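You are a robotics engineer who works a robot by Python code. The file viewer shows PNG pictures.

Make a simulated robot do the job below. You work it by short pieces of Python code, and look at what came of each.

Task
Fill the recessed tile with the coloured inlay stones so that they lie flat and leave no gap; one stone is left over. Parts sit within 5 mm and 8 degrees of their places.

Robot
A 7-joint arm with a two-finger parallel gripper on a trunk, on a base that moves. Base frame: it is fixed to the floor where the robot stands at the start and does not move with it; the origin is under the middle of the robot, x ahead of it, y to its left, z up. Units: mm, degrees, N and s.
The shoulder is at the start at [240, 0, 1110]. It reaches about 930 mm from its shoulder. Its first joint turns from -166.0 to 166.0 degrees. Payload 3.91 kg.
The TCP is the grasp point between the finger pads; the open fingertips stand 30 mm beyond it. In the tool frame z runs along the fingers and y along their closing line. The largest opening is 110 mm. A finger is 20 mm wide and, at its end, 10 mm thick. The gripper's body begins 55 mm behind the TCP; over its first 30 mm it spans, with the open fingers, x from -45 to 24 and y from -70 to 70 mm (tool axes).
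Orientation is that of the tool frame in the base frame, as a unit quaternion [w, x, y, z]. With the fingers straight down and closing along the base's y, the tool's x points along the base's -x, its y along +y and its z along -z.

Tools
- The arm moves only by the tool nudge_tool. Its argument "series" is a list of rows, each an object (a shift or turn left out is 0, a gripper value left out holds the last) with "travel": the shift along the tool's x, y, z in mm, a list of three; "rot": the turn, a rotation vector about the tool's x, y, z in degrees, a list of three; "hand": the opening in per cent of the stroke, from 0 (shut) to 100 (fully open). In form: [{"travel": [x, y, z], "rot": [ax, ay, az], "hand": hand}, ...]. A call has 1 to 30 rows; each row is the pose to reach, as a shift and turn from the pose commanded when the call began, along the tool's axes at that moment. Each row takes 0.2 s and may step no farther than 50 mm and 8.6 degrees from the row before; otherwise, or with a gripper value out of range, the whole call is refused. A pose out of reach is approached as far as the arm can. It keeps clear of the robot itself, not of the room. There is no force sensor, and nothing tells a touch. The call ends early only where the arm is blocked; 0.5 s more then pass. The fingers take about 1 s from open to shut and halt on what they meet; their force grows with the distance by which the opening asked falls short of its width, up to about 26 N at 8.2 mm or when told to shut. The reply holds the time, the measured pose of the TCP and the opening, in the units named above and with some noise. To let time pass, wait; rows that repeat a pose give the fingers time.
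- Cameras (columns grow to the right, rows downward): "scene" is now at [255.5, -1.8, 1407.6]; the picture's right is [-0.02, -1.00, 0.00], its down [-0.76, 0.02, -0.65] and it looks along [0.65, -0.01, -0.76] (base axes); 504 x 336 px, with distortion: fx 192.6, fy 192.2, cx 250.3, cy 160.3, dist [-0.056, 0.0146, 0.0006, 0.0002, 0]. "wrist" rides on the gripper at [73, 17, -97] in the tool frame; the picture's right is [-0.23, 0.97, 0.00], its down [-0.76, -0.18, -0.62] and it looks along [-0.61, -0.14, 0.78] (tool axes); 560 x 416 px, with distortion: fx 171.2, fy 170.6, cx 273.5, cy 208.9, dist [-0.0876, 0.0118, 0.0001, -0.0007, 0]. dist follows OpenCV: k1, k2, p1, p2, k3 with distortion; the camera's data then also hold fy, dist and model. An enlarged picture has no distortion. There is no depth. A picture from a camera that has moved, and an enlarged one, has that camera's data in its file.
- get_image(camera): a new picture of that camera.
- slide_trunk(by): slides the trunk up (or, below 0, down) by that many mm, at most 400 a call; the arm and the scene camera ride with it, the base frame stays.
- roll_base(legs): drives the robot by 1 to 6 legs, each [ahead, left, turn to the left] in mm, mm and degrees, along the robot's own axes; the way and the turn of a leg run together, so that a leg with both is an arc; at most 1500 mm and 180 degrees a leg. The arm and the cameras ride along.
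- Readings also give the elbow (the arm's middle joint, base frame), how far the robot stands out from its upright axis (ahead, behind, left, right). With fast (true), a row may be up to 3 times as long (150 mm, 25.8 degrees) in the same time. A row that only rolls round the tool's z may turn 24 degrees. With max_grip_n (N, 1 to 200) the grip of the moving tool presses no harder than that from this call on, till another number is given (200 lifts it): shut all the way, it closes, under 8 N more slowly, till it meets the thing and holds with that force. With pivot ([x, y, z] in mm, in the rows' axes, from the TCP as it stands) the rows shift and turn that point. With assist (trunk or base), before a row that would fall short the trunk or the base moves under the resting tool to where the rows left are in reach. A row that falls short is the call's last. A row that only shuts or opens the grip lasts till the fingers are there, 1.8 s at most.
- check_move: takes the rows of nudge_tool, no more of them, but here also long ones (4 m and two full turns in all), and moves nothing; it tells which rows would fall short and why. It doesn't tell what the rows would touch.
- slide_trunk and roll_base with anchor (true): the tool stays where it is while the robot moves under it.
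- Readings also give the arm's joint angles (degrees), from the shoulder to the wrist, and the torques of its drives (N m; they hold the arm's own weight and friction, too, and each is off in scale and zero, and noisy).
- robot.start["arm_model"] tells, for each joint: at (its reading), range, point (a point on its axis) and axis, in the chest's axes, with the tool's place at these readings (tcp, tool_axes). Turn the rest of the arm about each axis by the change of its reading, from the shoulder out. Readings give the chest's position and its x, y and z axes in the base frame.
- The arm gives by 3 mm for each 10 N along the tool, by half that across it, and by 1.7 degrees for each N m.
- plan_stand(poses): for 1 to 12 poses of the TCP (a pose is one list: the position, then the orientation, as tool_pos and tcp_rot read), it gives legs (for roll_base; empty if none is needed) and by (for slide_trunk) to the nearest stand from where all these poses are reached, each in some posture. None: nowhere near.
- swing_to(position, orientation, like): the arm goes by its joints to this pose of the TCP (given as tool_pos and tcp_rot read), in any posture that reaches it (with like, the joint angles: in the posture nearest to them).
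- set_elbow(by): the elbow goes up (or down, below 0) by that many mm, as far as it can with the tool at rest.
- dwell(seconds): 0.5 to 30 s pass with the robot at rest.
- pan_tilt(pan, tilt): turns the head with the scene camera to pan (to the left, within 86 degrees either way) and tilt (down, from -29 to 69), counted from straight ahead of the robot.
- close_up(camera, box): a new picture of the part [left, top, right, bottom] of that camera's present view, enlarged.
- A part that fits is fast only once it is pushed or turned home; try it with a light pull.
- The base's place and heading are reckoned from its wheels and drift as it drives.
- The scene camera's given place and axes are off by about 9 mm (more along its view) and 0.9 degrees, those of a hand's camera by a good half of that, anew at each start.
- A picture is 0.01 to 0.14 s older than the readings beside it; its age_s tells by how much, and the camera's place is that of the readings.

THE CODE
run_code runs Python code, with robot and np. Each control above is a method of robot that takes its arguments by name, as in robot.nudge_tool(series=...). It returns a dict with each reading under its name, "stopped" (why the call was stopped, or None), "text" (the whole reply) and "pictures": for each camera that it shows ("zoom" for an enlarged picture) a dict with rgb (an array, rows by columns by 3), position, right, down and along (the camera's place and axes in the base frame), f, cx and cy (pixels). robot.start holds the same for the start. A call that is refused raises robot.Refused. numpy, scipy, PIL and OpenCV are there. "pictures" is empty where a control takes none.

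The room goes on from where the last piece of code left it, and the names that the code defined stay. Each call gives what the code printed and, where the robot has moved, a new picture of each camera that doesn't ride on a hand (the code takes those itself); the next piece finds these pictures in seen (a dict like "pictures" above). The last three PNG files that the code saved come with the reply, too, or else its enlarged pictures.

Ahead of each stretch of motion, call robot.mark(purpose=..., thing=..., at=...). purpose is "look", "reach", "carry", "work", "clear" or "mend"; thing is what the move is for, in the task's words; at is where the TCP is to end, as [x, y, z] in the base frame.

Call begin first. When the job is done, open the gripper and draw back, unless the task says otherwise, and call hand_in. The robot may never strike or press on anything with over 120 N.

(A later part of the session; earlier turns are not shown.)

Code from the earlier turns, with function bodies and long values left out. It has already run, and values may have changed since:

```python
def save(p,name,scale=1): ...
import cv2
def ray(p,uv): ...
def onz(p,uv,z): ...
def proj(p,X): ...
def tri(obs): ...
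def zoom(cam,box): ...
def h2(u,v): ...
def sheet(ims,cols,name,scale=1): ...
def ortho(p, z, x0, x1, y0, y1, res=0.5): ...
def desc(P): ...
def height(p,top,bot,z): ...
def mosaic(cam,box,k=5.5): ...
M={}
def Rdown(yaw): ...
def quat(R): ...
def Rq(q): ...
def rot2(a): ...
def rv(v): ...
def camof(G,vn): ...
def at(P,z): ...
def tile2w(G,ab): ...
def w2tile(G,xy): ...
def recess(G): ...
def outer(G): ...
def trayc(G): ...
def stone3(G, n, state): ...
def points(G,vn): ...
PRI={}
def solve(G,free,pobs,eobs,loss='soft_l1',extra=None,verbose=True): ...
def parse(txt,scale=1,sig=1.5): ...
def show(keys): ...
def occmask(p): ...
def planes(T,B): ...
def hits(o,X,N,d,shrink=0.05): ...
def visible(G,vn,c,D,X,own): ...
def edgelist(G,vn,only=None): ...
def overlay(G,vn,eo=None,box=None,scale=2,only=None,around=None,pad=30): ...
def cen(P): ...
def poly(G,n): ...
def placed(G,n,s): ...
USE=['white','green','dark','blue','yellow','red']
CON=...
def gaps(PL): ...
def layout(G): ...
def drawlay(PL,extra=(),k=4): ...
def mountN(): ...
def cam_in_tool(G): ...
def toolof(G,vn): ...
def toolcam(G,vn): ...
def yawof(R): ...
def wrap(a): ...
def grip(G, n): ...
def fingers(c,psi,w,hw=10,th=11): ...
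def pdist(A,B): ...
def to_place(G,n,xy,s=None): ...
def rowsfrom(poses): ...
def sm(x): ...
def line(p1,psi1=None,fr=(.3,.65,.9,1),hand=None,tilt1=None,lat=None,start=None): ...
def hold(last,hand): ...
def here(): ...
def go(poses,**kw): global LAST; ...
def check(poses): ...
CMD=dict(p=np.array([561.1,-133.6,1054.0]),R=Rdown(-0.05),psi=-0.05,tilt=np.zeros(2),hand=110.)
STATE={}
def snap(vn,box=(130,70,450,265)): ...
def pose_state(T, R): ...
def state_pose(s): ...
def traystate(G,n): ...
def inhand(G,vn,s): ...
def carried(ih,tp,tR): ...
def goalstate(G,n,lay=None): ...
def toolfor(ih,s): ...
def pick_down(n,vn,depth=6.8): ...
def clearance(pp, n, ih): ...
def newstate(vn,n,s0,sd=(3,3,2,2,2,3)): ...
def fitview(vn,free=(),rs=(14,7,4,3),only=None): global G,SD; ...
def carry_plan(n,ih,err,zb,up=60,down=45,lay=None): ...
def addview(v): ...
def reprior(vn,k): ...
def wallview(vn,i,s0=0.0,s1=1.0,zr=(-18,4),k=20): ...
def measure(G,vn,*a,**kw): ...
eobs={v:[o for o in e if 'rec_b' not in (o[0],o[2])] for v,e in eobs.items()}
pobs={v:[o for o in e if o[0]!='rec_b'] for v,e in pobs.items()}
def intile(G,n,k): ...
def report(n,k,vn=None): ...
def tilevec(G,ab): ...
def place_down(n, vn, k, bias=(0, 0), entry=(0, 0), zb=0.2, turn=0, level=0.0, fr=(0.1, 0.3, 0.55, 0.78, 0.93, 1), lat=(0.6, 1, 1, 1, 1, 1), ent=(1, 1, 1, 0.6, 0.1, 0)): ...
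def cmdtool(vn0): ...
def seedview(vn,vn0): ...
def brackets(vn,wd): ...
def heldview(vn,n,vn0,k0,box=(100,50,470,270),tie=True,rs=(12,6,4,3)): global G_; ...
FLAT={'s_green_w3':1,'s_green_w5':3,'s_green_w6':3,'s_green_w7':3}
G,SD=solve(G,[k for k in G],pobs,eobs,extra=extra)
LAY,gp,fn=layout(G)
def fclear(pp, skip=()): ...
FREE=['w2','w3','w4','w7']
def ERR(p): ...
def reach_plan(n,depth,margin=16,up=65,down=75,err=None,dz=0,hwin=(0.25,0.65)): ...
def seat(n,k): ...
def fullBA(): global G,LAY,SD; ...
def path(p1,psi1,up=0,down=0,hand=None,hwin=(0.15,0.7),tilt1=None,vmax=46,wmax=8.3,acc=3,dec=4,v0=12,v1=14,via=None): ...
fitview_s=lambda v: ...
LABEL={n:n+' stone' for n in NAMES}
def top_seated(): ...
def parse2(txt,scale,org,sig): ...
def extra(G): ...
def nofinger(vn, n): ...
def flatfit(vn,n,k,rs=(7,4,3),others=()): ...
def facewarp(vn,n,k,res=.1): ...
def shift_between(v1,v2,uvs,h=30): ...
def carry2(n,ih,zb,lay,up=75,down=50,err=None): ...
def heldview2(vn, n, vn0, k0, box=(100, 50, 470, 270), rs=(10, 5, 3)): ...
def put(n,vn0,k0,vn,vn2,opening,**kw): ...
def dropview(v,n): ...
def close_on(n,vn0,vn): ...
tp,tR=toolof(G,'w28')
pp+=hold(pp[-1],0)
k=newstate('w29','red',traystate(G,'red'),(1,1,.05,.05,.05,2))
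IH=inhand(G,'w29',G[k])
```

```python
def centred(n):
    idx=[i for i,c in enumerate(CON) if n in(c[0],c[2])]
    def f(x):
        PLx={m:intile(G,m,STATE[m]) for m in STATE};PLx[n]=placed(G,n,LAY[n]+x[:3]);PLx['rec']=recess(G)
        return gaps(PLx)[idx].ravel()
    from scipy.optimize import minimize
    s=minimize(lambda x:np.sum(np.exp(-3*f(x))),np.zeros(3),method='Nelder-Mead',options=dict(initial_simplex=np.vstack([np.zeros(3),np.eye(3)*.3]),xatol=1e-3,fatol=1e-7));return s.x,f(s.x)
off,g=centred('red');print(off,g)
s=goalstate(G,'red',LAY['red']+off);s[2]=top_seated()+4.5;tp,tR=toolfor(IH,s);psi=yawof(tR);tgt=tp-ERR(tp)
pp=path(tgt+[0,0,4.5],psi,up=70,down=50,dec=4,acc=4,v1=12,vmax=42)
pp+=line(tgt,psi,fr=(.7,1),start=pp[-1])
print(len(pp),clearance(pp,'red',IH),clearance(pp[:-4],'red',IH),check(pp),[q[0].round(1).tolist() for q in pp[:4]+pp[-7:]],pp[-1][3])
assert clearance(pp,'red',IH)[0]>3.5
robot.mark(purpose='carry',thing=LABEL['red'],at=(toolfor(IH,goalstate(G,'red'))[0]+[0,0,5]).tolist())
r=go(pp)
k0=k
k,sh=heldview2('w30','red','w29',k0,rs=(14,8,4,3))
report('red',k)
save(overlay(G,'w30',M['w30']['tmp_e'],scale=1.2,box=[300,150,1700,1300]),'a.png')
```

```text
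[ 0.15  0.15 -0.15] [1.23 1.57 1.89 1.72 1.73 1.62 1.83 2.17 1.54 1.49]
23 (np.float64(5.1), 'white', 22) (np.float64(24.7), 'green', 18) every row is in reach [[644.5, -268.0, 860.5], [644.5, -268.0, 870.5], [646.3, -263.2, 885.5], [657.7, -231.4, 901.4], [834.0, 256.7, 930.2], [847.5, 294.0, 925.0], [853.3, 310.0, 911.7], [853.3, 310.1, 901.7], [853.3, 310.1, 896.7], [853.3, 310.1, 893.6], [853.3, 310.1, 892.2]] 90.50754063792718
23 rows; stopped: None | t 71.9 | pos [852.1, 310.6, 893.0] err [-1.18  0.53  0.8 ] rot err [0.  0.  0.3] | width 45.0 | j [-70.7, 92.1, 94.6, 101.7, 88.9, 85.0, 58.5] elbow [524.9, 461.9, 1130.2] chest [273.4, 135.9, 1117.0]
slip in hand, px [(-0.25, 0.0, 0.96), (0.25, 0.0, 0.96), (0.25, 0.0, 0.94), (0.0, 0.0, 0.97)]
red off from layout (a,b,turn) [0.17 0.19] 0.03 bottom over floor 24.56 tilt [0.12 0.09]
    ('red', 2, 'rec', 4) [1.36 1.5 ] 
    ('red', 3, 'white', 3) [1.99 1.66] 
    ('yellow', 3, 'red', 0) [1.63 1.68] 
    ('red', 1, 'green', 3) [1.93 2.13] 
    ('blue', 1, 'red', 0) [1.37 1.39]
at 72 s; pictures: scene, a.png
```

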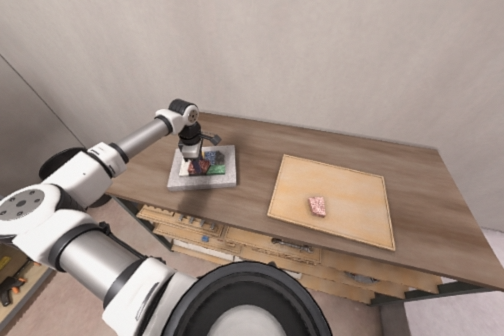

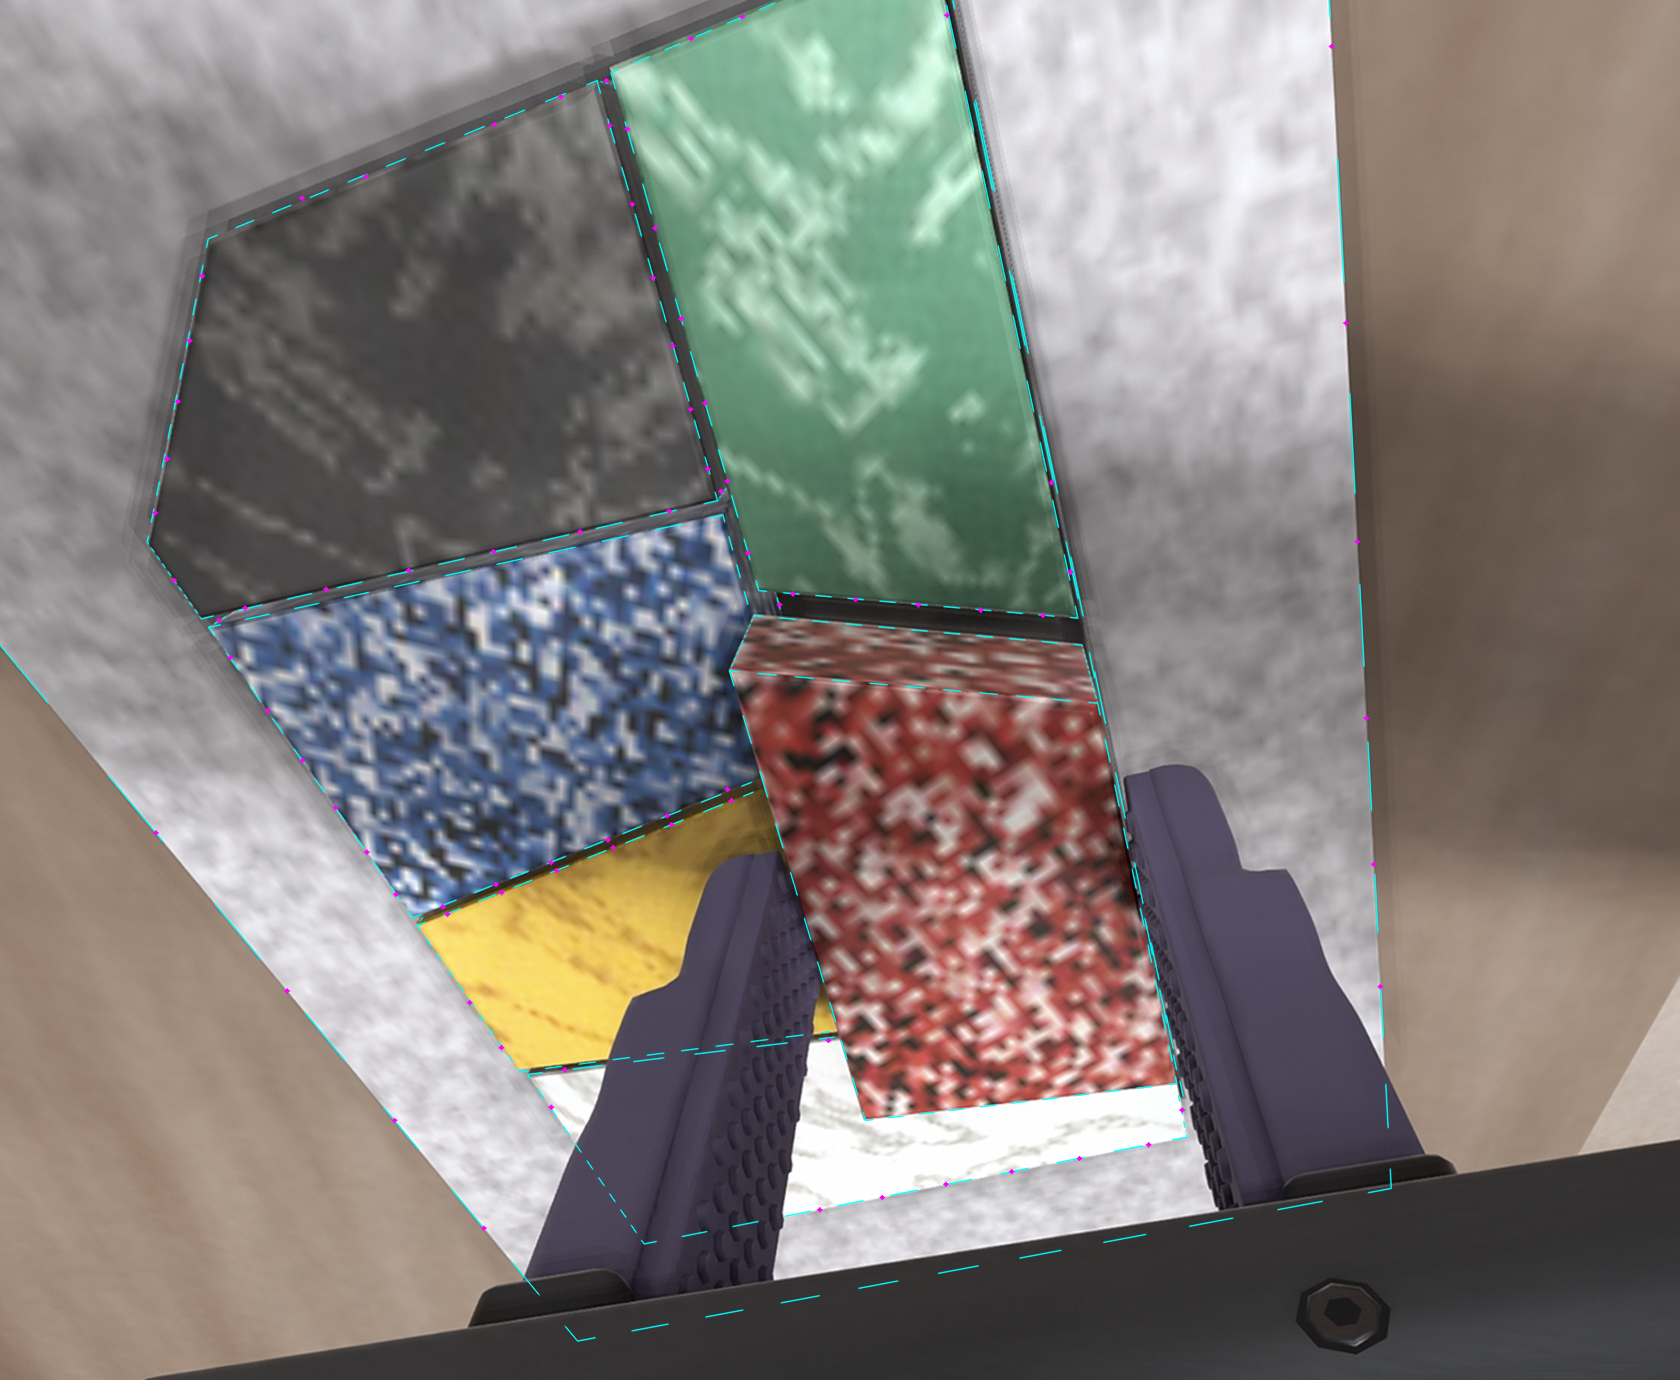

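```python
pp=place_down('red','w30',k,bias=(.17,.17),turn=0.03,zb=5.7,fr=(.1,.3,.55,.78,.93,1),lat=(.6,1,1,1,1,1),ent=(0,)*6)
robot.mark(purpose='carry',thing=LABEL['red'],at=pp[-1][0].tolist())
r=go(pp)
k1,sh=heldview2('w31','red','w30',k);report('red',k1)
e=(toolof(G,'w31')[0]-CMD['p'])-(toolof(G,'w30')[0]-M['w30']['cmd']['p']);print('held back by',e,r['joint torques'])
ok=not r['stopped'] and e[2]<1.5 and np.linalg.norm(e[:2])<1.1 and np.abs(sh[:,:2]).max()<3
print(ok)
if ok:
    robot.mark(purpose='clear',thing=LABEL['red'],at=CMD['p'].tolist())
    go(hold(here(),53))
    snap('w32',(100,50,470,270));seedview('w32','w31')
    s=G[k1].copy();s[2]=G['z'][3]
    k2=newstate('w32','red',s);flatfit('w32','red',k2,rs=(10,5,3));report('red',k2)
v='w32' if ok else 'w31'
save(overlay(G,v,None,scale=1.2,box=[300,150,1700,1300]),'a.png')
```

```text
move [ -0.02  -0.   -18.86] turn [ 0. -0.  0.]
6 rows; stopped: None | t 73.3 | pos [852.5, 310.9, 872.4] err [-0.76  0.83 -0.94] rot err [0.   0.   0.38] | width 45.0 | j [-70.4, 90.8, 96.3, 101.4, 90.5, 83.7, 58.4] elbow [528.0, 465.1, 1115.8] chest [273.4, 135.9, 1117.0]
slip in hand, px [(-0.25, 0.0, 0.96), (0.25, 0.0, 0.97), (0.25, 0.0, 0.95), (-0.25, 0.0, 0.97)]
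red off from layout (a,b,turn) [0.15 1.16] -0.15 bottom over floor 4.74 tilt [-0.02 -0.14]
    ('red', 2, 'rec', 4) [2.25 2.59] 
    ('red', 3, 'white', 3) [1.77 1.59] 
    ('yellow', 3, 'red', 0) [0.72 0.61] 
    ('red', 1, 'green', 3) [2.2  2.53] 
    ('blue', 1, 'red', 0) [0.53 0.47] 
held back by [ 0.79  0.18 -0.95] [1.22, 21.65, -7.97, 1.09, -0.08, -0.07, -0.25]
True
1 rows; stopped: None | t 74.1 | pos [852.6, 310.8, 872.5] err [-0.66  0.73 -0.84] rot err [0.  0.  0.3] | width 53.2 | j [-70.4, 90.8, 96.3, 101.4, 90.5, 83.7, 58.4] elbow [528.0, 465.1, 1115.8] chest [273.4, 135.9, 1117.1]
rms {'w32': (1.37, 105)}
w32 view corr [-0.95  1.05 -0.96 -0.04 -0.17 -0.13] | tool-cmd [-0.66  1.93 -1.65] [-0.04 -0.17  0.04]
red off from layout (a,b,turn) [1.38 1.5 ] 0.07 bottom over floor 0.0 tilt [-0.  0.]
    ('red', 2, 'rec', 4) [2.69 2.78] 
    ('red', 3, 'white', 3) [3.04 2.68] 
    ('yellow', 3, 'red', 0) [0.19 0.27] 
    ('red', 1, 'green', 3) [1.3  1.46] 
    ('blue', 1, 'red', 0) [-0.09 -0.06]
at 74 s; pictures: scene, a.png
```

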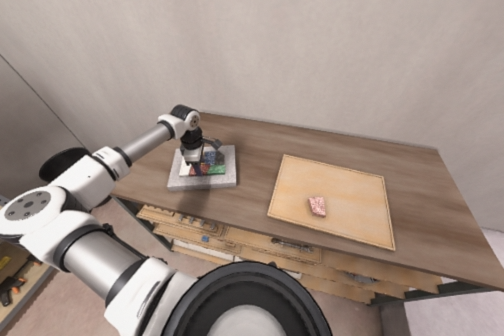

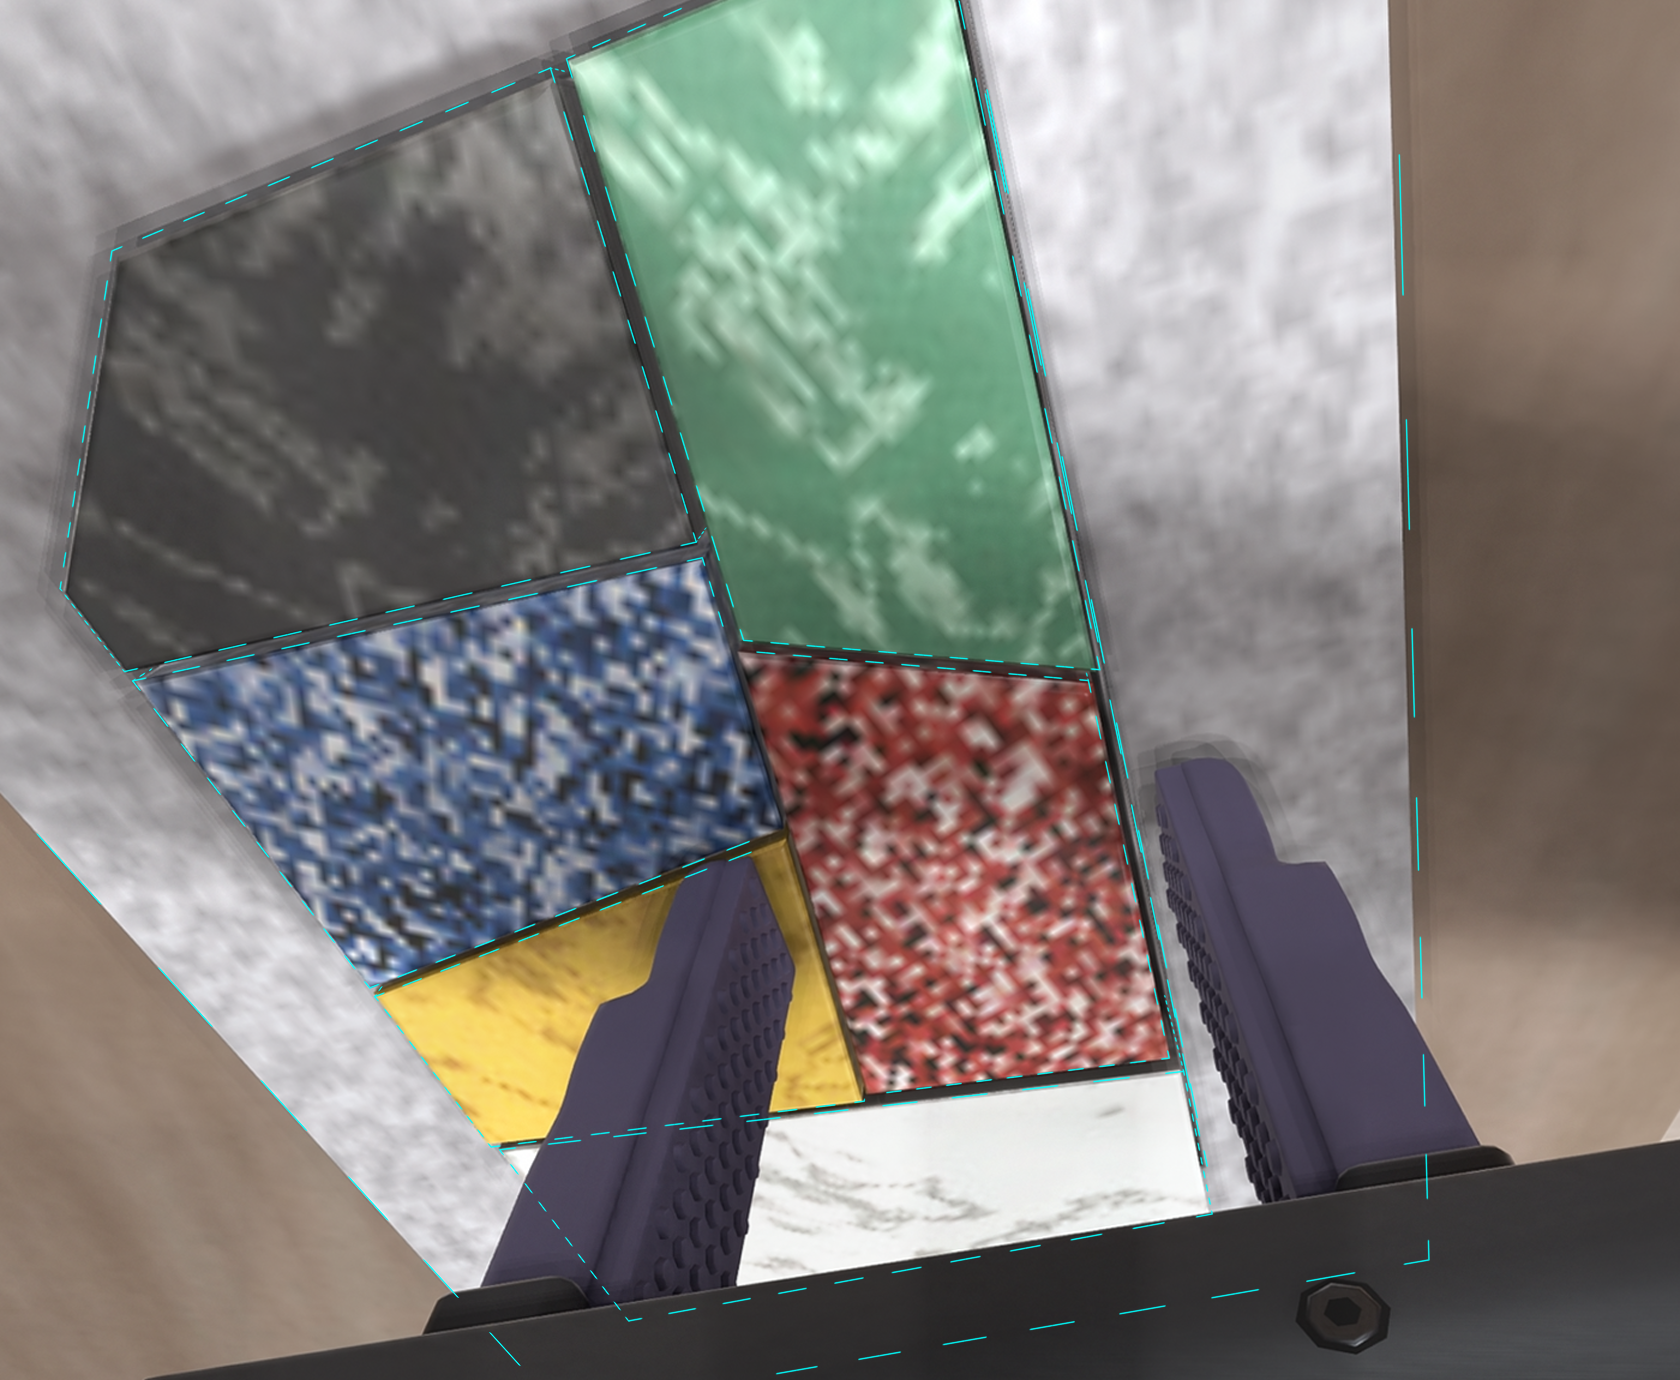

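```python
tgt=CMD['p']+[0,0,170]
pp=line(tgt,fr=(.04,.14,.32,.54,.75,.9,.98,1))
pp=[(q[0],q[1],h,q[3],q[4]) for q,h in zip(pp,(53,53,65,80,95,110,110,110))]
robot.mark(purpose='clear',thing='inlay stones',at=tgt.tolist())
r=go(pp)
STATE['red']=k2
snap('w33',(170,90,400,265));seedview('w33','w30')
M['s8']=mosaic('scene',[155,135,245,195]);addview('s8');M['s8']['state']=dict(STATE)
save(M['w33'],'a.png',1.1);save(M['s8'],'b.png',3)
```

```text
8 rows; stopped: None | t 76.2 | pos [851.3, 311.8, 1043.0] err [-1.96  1.73 -0.34] rot err [ 0.08 -0.24  0.22] | width 109.8 | j [-70.7, 103.2, 82.1, 98.2, 75.9, 95.6, 60.1] elbow [524.1, 454.0, 1203.9] chest [273.4, 135.8, 1117.0]
at 76 s; pictures: scene, a.png, b.png
```

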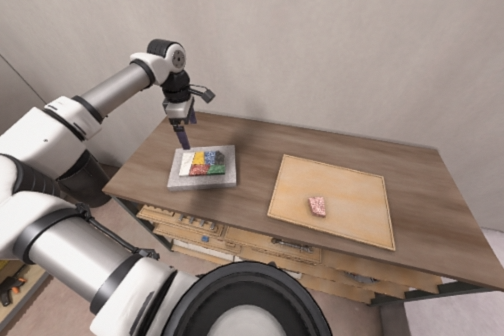

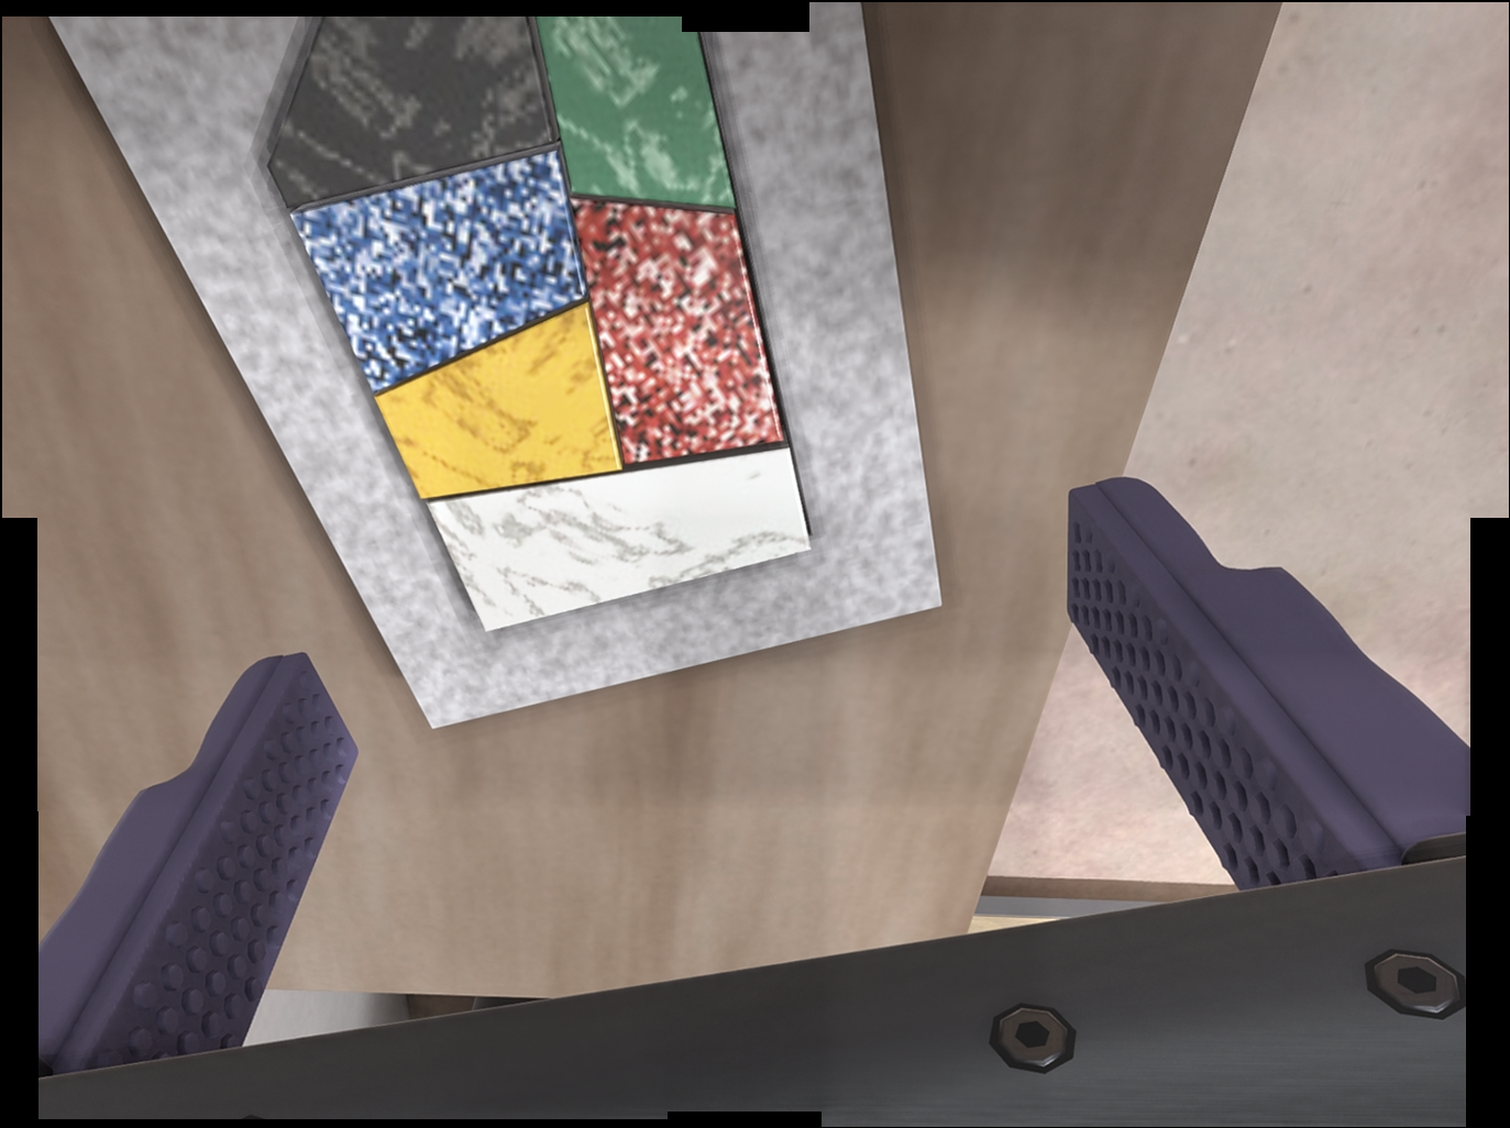

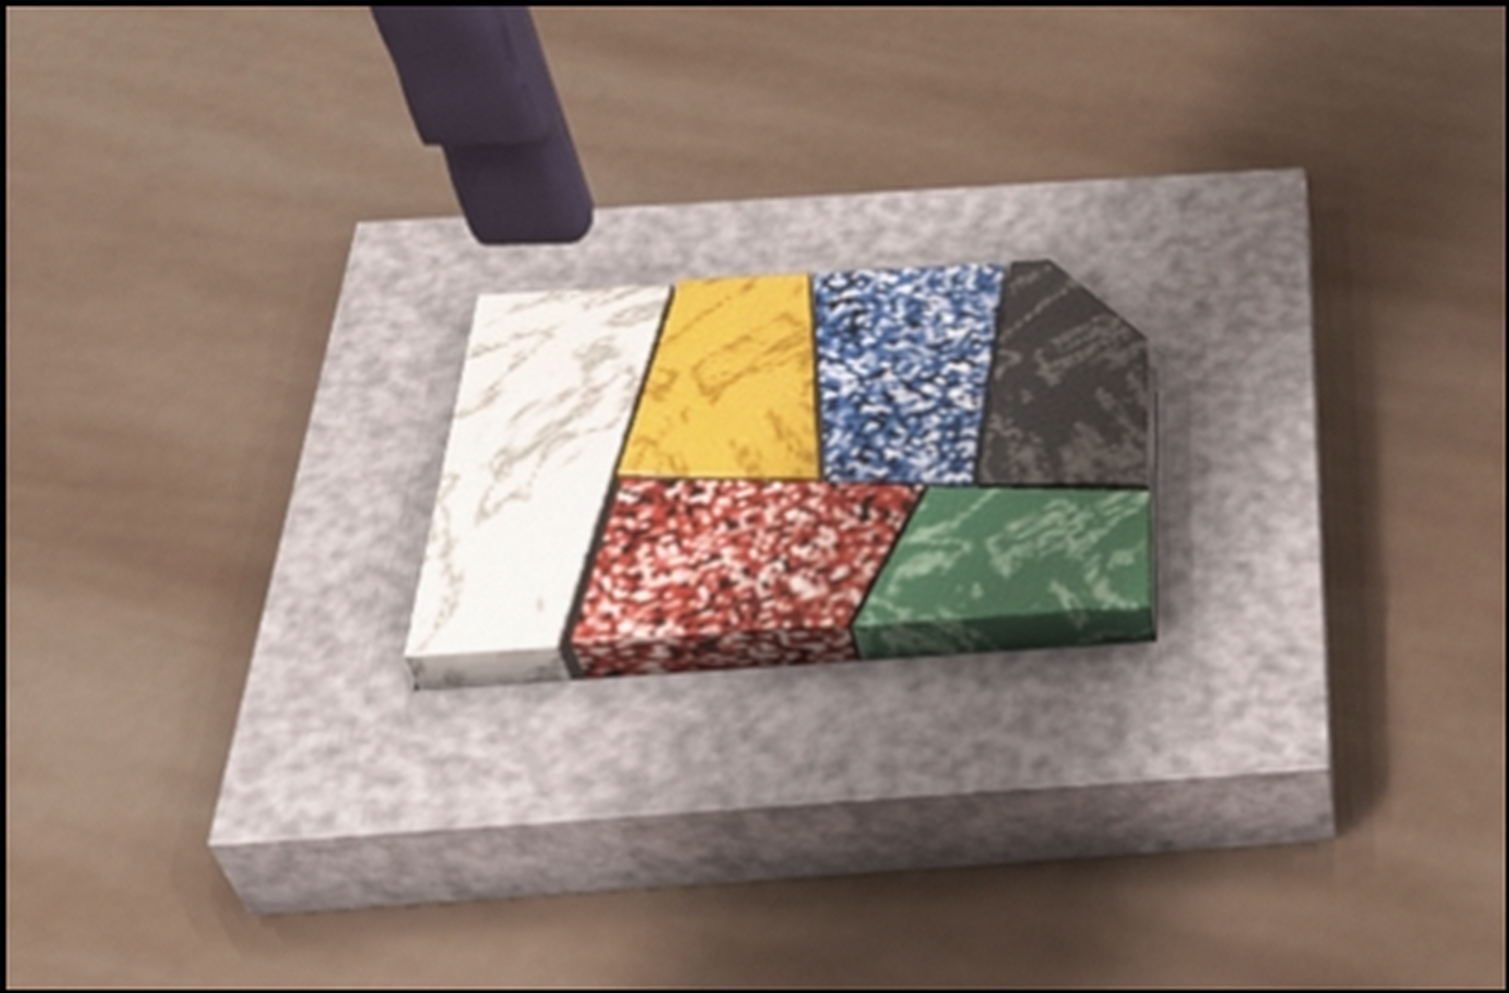

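```python
snap('w34',(190,20,350,200));M['w34']['state']={};M['s8']['state']={}
keys=[]
for n in USE:
    kk='s_%s_end'%n;G[kk]=G[STATE[n]].copy();PRI[kk]=(G[kk].copy(),np.array([2,2,2,2,2,2.]));keys.append(kk)
    M['w34']['state'][n]=kk;M['s8']['state'][n]=kk
M['s8']['occ']=[np.array([(365,0),(535,0),(600,215),(585,250),(470,250),(415,145)])/3]
seedview('w34','w30')
for r_ in(8,4):
    G.update(solve(G,['v_w34','v_s8'],{},{v:measure(G,v,r_ if v=='w34' else 3,only=['out']) for v in('w34','s8')},verbose=False)[0])
for r_ in(4,3,3):
    E={v:measure(G,v,r_ if v=='w34' else 2,only=USE+['out']) for v in('w34','s8')}
    H,sd=solve(G,['v_w34','v_s8']+keys,{},E);G.update(H)
for n,kk in zip(USE,keys):
    s=G[kk];print(n,'offset',w2tile(G,s[:2])[0]-LAY[n][:2],'turn',round(wrap(s[5]-(G['tile'][2]-90)-LAY[n][2]),2),'height',round(s[2]-G['z'][3],2),'tilt',s[3:5],'+-',sd[kk][2:5])
STATE.update(dict(zip(USE,keys)))
PLx={m:intile(G,m,STATE[m]) for m in USE};PLx['rec']=recess(G);print('gaps',gaps(PLx).min(),gaps(PLx).max())
save(overlay(G,'w34',None,scale=1.2),'a.png')
M['s9']=mosaic('scene',[262,148,402,255]);addview('s9');M['s9']['state']=dict(STATE);save(overlay(G,'s9',scale=1.5),'b.png')
```

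```text
rms {'s8': (0.78, 61), 'w34': (0.8, 113)}
rms {'s8': (0.55, 57), 'w34': (0.69, 121)}
rms {'s8': (0.66, 60), 'w34': (0.74, 134)}
white offset [-0.6  -0.14] turn -0.19 height -0.9 tilt [0.02 0.15] +- [0.28 0.34 0.24]
green offset [0.54 0.31] turn 0.1 height 2.17 tilt [ 0.85 -3.06] +- [0.32 0.81 0.87]
dark offset [-0.86 -0.28] turn 0.8 height 0.43 tilt [3.47 2.71] +- [0.79 1.04 0.74]
blue offset [-2.14  0.03] turn 0.31 height -0.22 tilt [2.21 1.26] +- [0.97 0.51 1.44]
yellow offset [-2.26 -0.28] turn 0.48 height 1.47 tilt [5.67 2.22] +- [0.44 0.66 0.42]
red offset [1.94 1.03] turn 0.01 height 1.86 tilt [1.41 0.34] +- [0.6  1.85 0.92]
gaps -0.7677746578611503 3.8749047918808377
at 76 s; pictures: a.png, b.png
```

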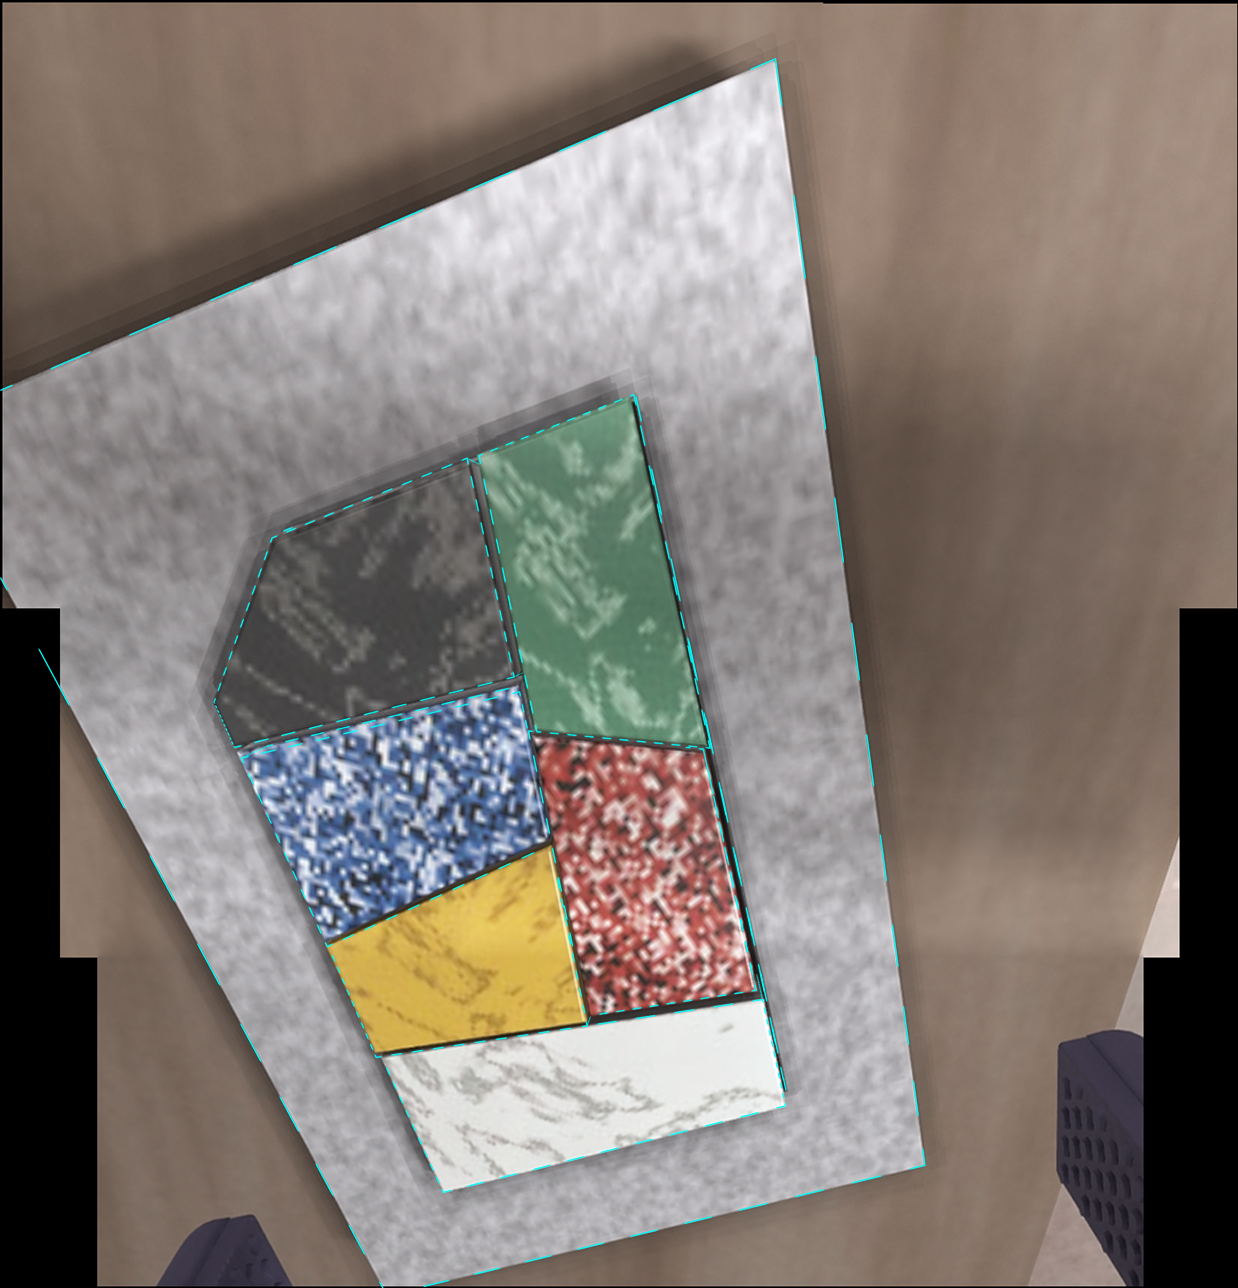

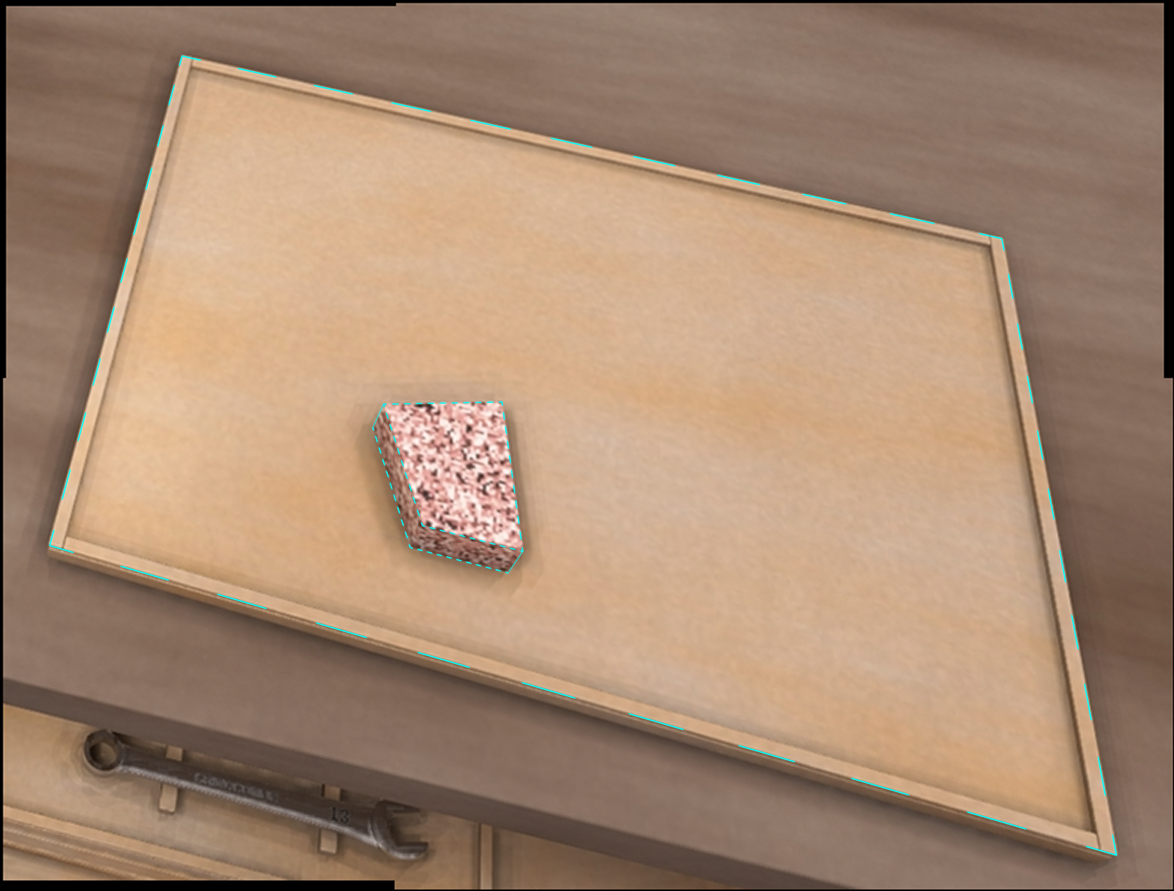

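```python
ca,cb=camof(G,'w34'),camof(G,'s8');zt=top_seated()
def patch(c,xy,z,h=7,res=.4,sh=(0,0)):
    g=np.arange(-h,h+.01,res);X,Y=np.meshgrid(g,g);uv=proj(c,np.c_[X.ravel()+xy[0]+sh[0],Y.ravel()+xy[1]+sh[1],np.full(X.size,z)]).astype(np.float32).reshape(*X.shape,2)
    a=cv2.remap(c['g'],uv[...,0],uv[...,1],cv2.INTER_CUBIC);a=cv2.GaussianBlur(a,(0,0),1.3);a=a-cv2.GaussianBlur(a,(0,0),8);a-=a.mean();return a/np.linalg.norm(a)
for c in(ca,cb): c['g']=cv2.cvtColor(c['rgb'],cv2.COLOR_RGB2GRAY).astype(np.float32)
dzs=np.arange(-6,8.01,.1)
for n in USE:
    P=tile2w(G,placed(G,n,LAY[n]));c0=cen(P);pts=[]
    for x in np.arange(P[:,0].min(),P[:,0].max(),5):
        for y in np.arange(P[:,1].min(),P[:,1].max(),5):
            if cv2.pointPolygonTest(P.astype(np.float32),(float(x),float(y)),True)<10: continue
            s=[np.sum(patch(ca,(x,y),zt+d,6)*patch(cb,(x,y),zt+d,6)) for d in dzs];j=int(np.argmax(s))
            if s[j]>.8: pts.append((x,y,dzs[j]))
    pts=np.array(pts)
    if len(pts)<4: print(n,'too few',len(pts));continue
    A=np.c_[pts[:,:2]-c0,np.ones(len(pts))];co=np.linalg.lstsq(A,pts[:,2],rcond=None)[0]
    print(n,len(pts),'patches; top height',round(co[2],2),'range',pts[:,2].min().round(1),pts[:,2].max().round(1),'slope deg',np.degrees(co[:2]))
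im=ortho(ca,zt+.5,800,970,195,410,.2)
for n in USE:
    P=tile2w(G,placed(G,n,LAY[n]));cv2.polylines(im,[np.round(np.c_[(410-P[:,1])/.2,(970-P[:,0])/.2]*16).astype(np.int32)],True,(0,255,255),1,cv2.LINE_AA,4)
save(im,'a.png',1.3)
```

```text
white 69 patches; top height 0.5 range -0.3 4.7 slope deg [-0.23 -0.18]
green 28 patches; top height 0.35 range 0.2 0.4 slope deg [-0.12  0.18]
dark 33 patches; top height 0.39 range 0.3 0.5 slope deg [-0.05  0.14]
blue 40 patches; top height 0.46 range 0.3 0.5 slope deg [0.14 0.04]
yellow 38 patches; top height 0.49 range 0.2 0.6 slope deg [ 0.02 -0.01]
red 45 patches; top height 0.42 range 0.4 0.5 slope deg [0.01 0.03]
at 76 s; pictures: a.png
```

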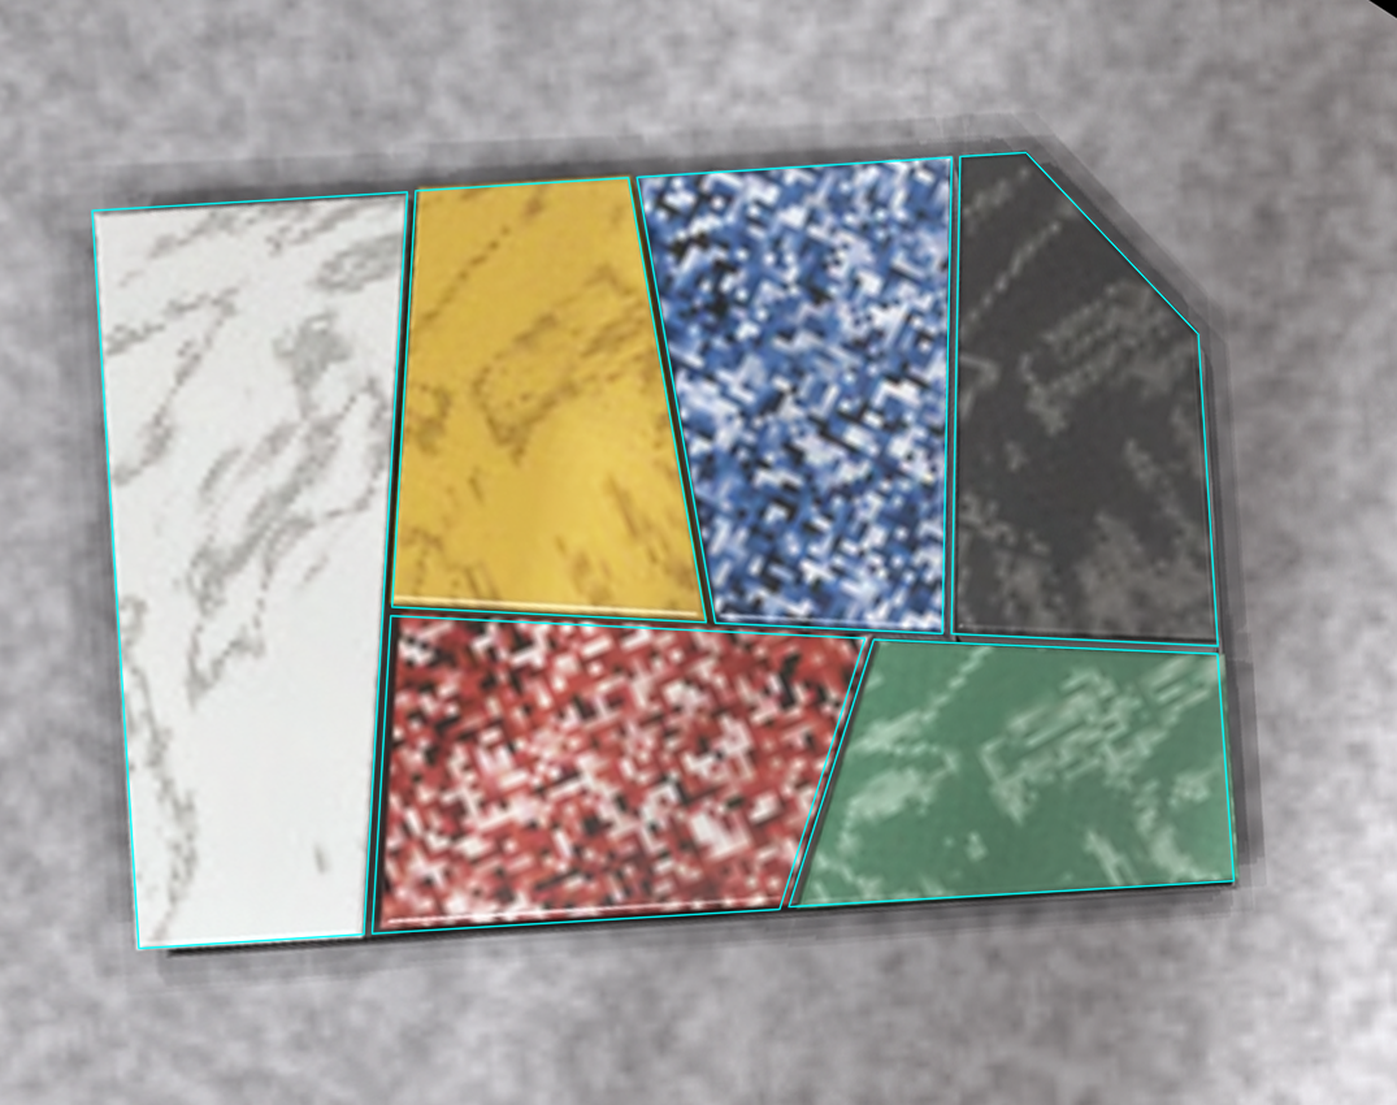

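Request:
hand_in()

```text
Handed in.
```

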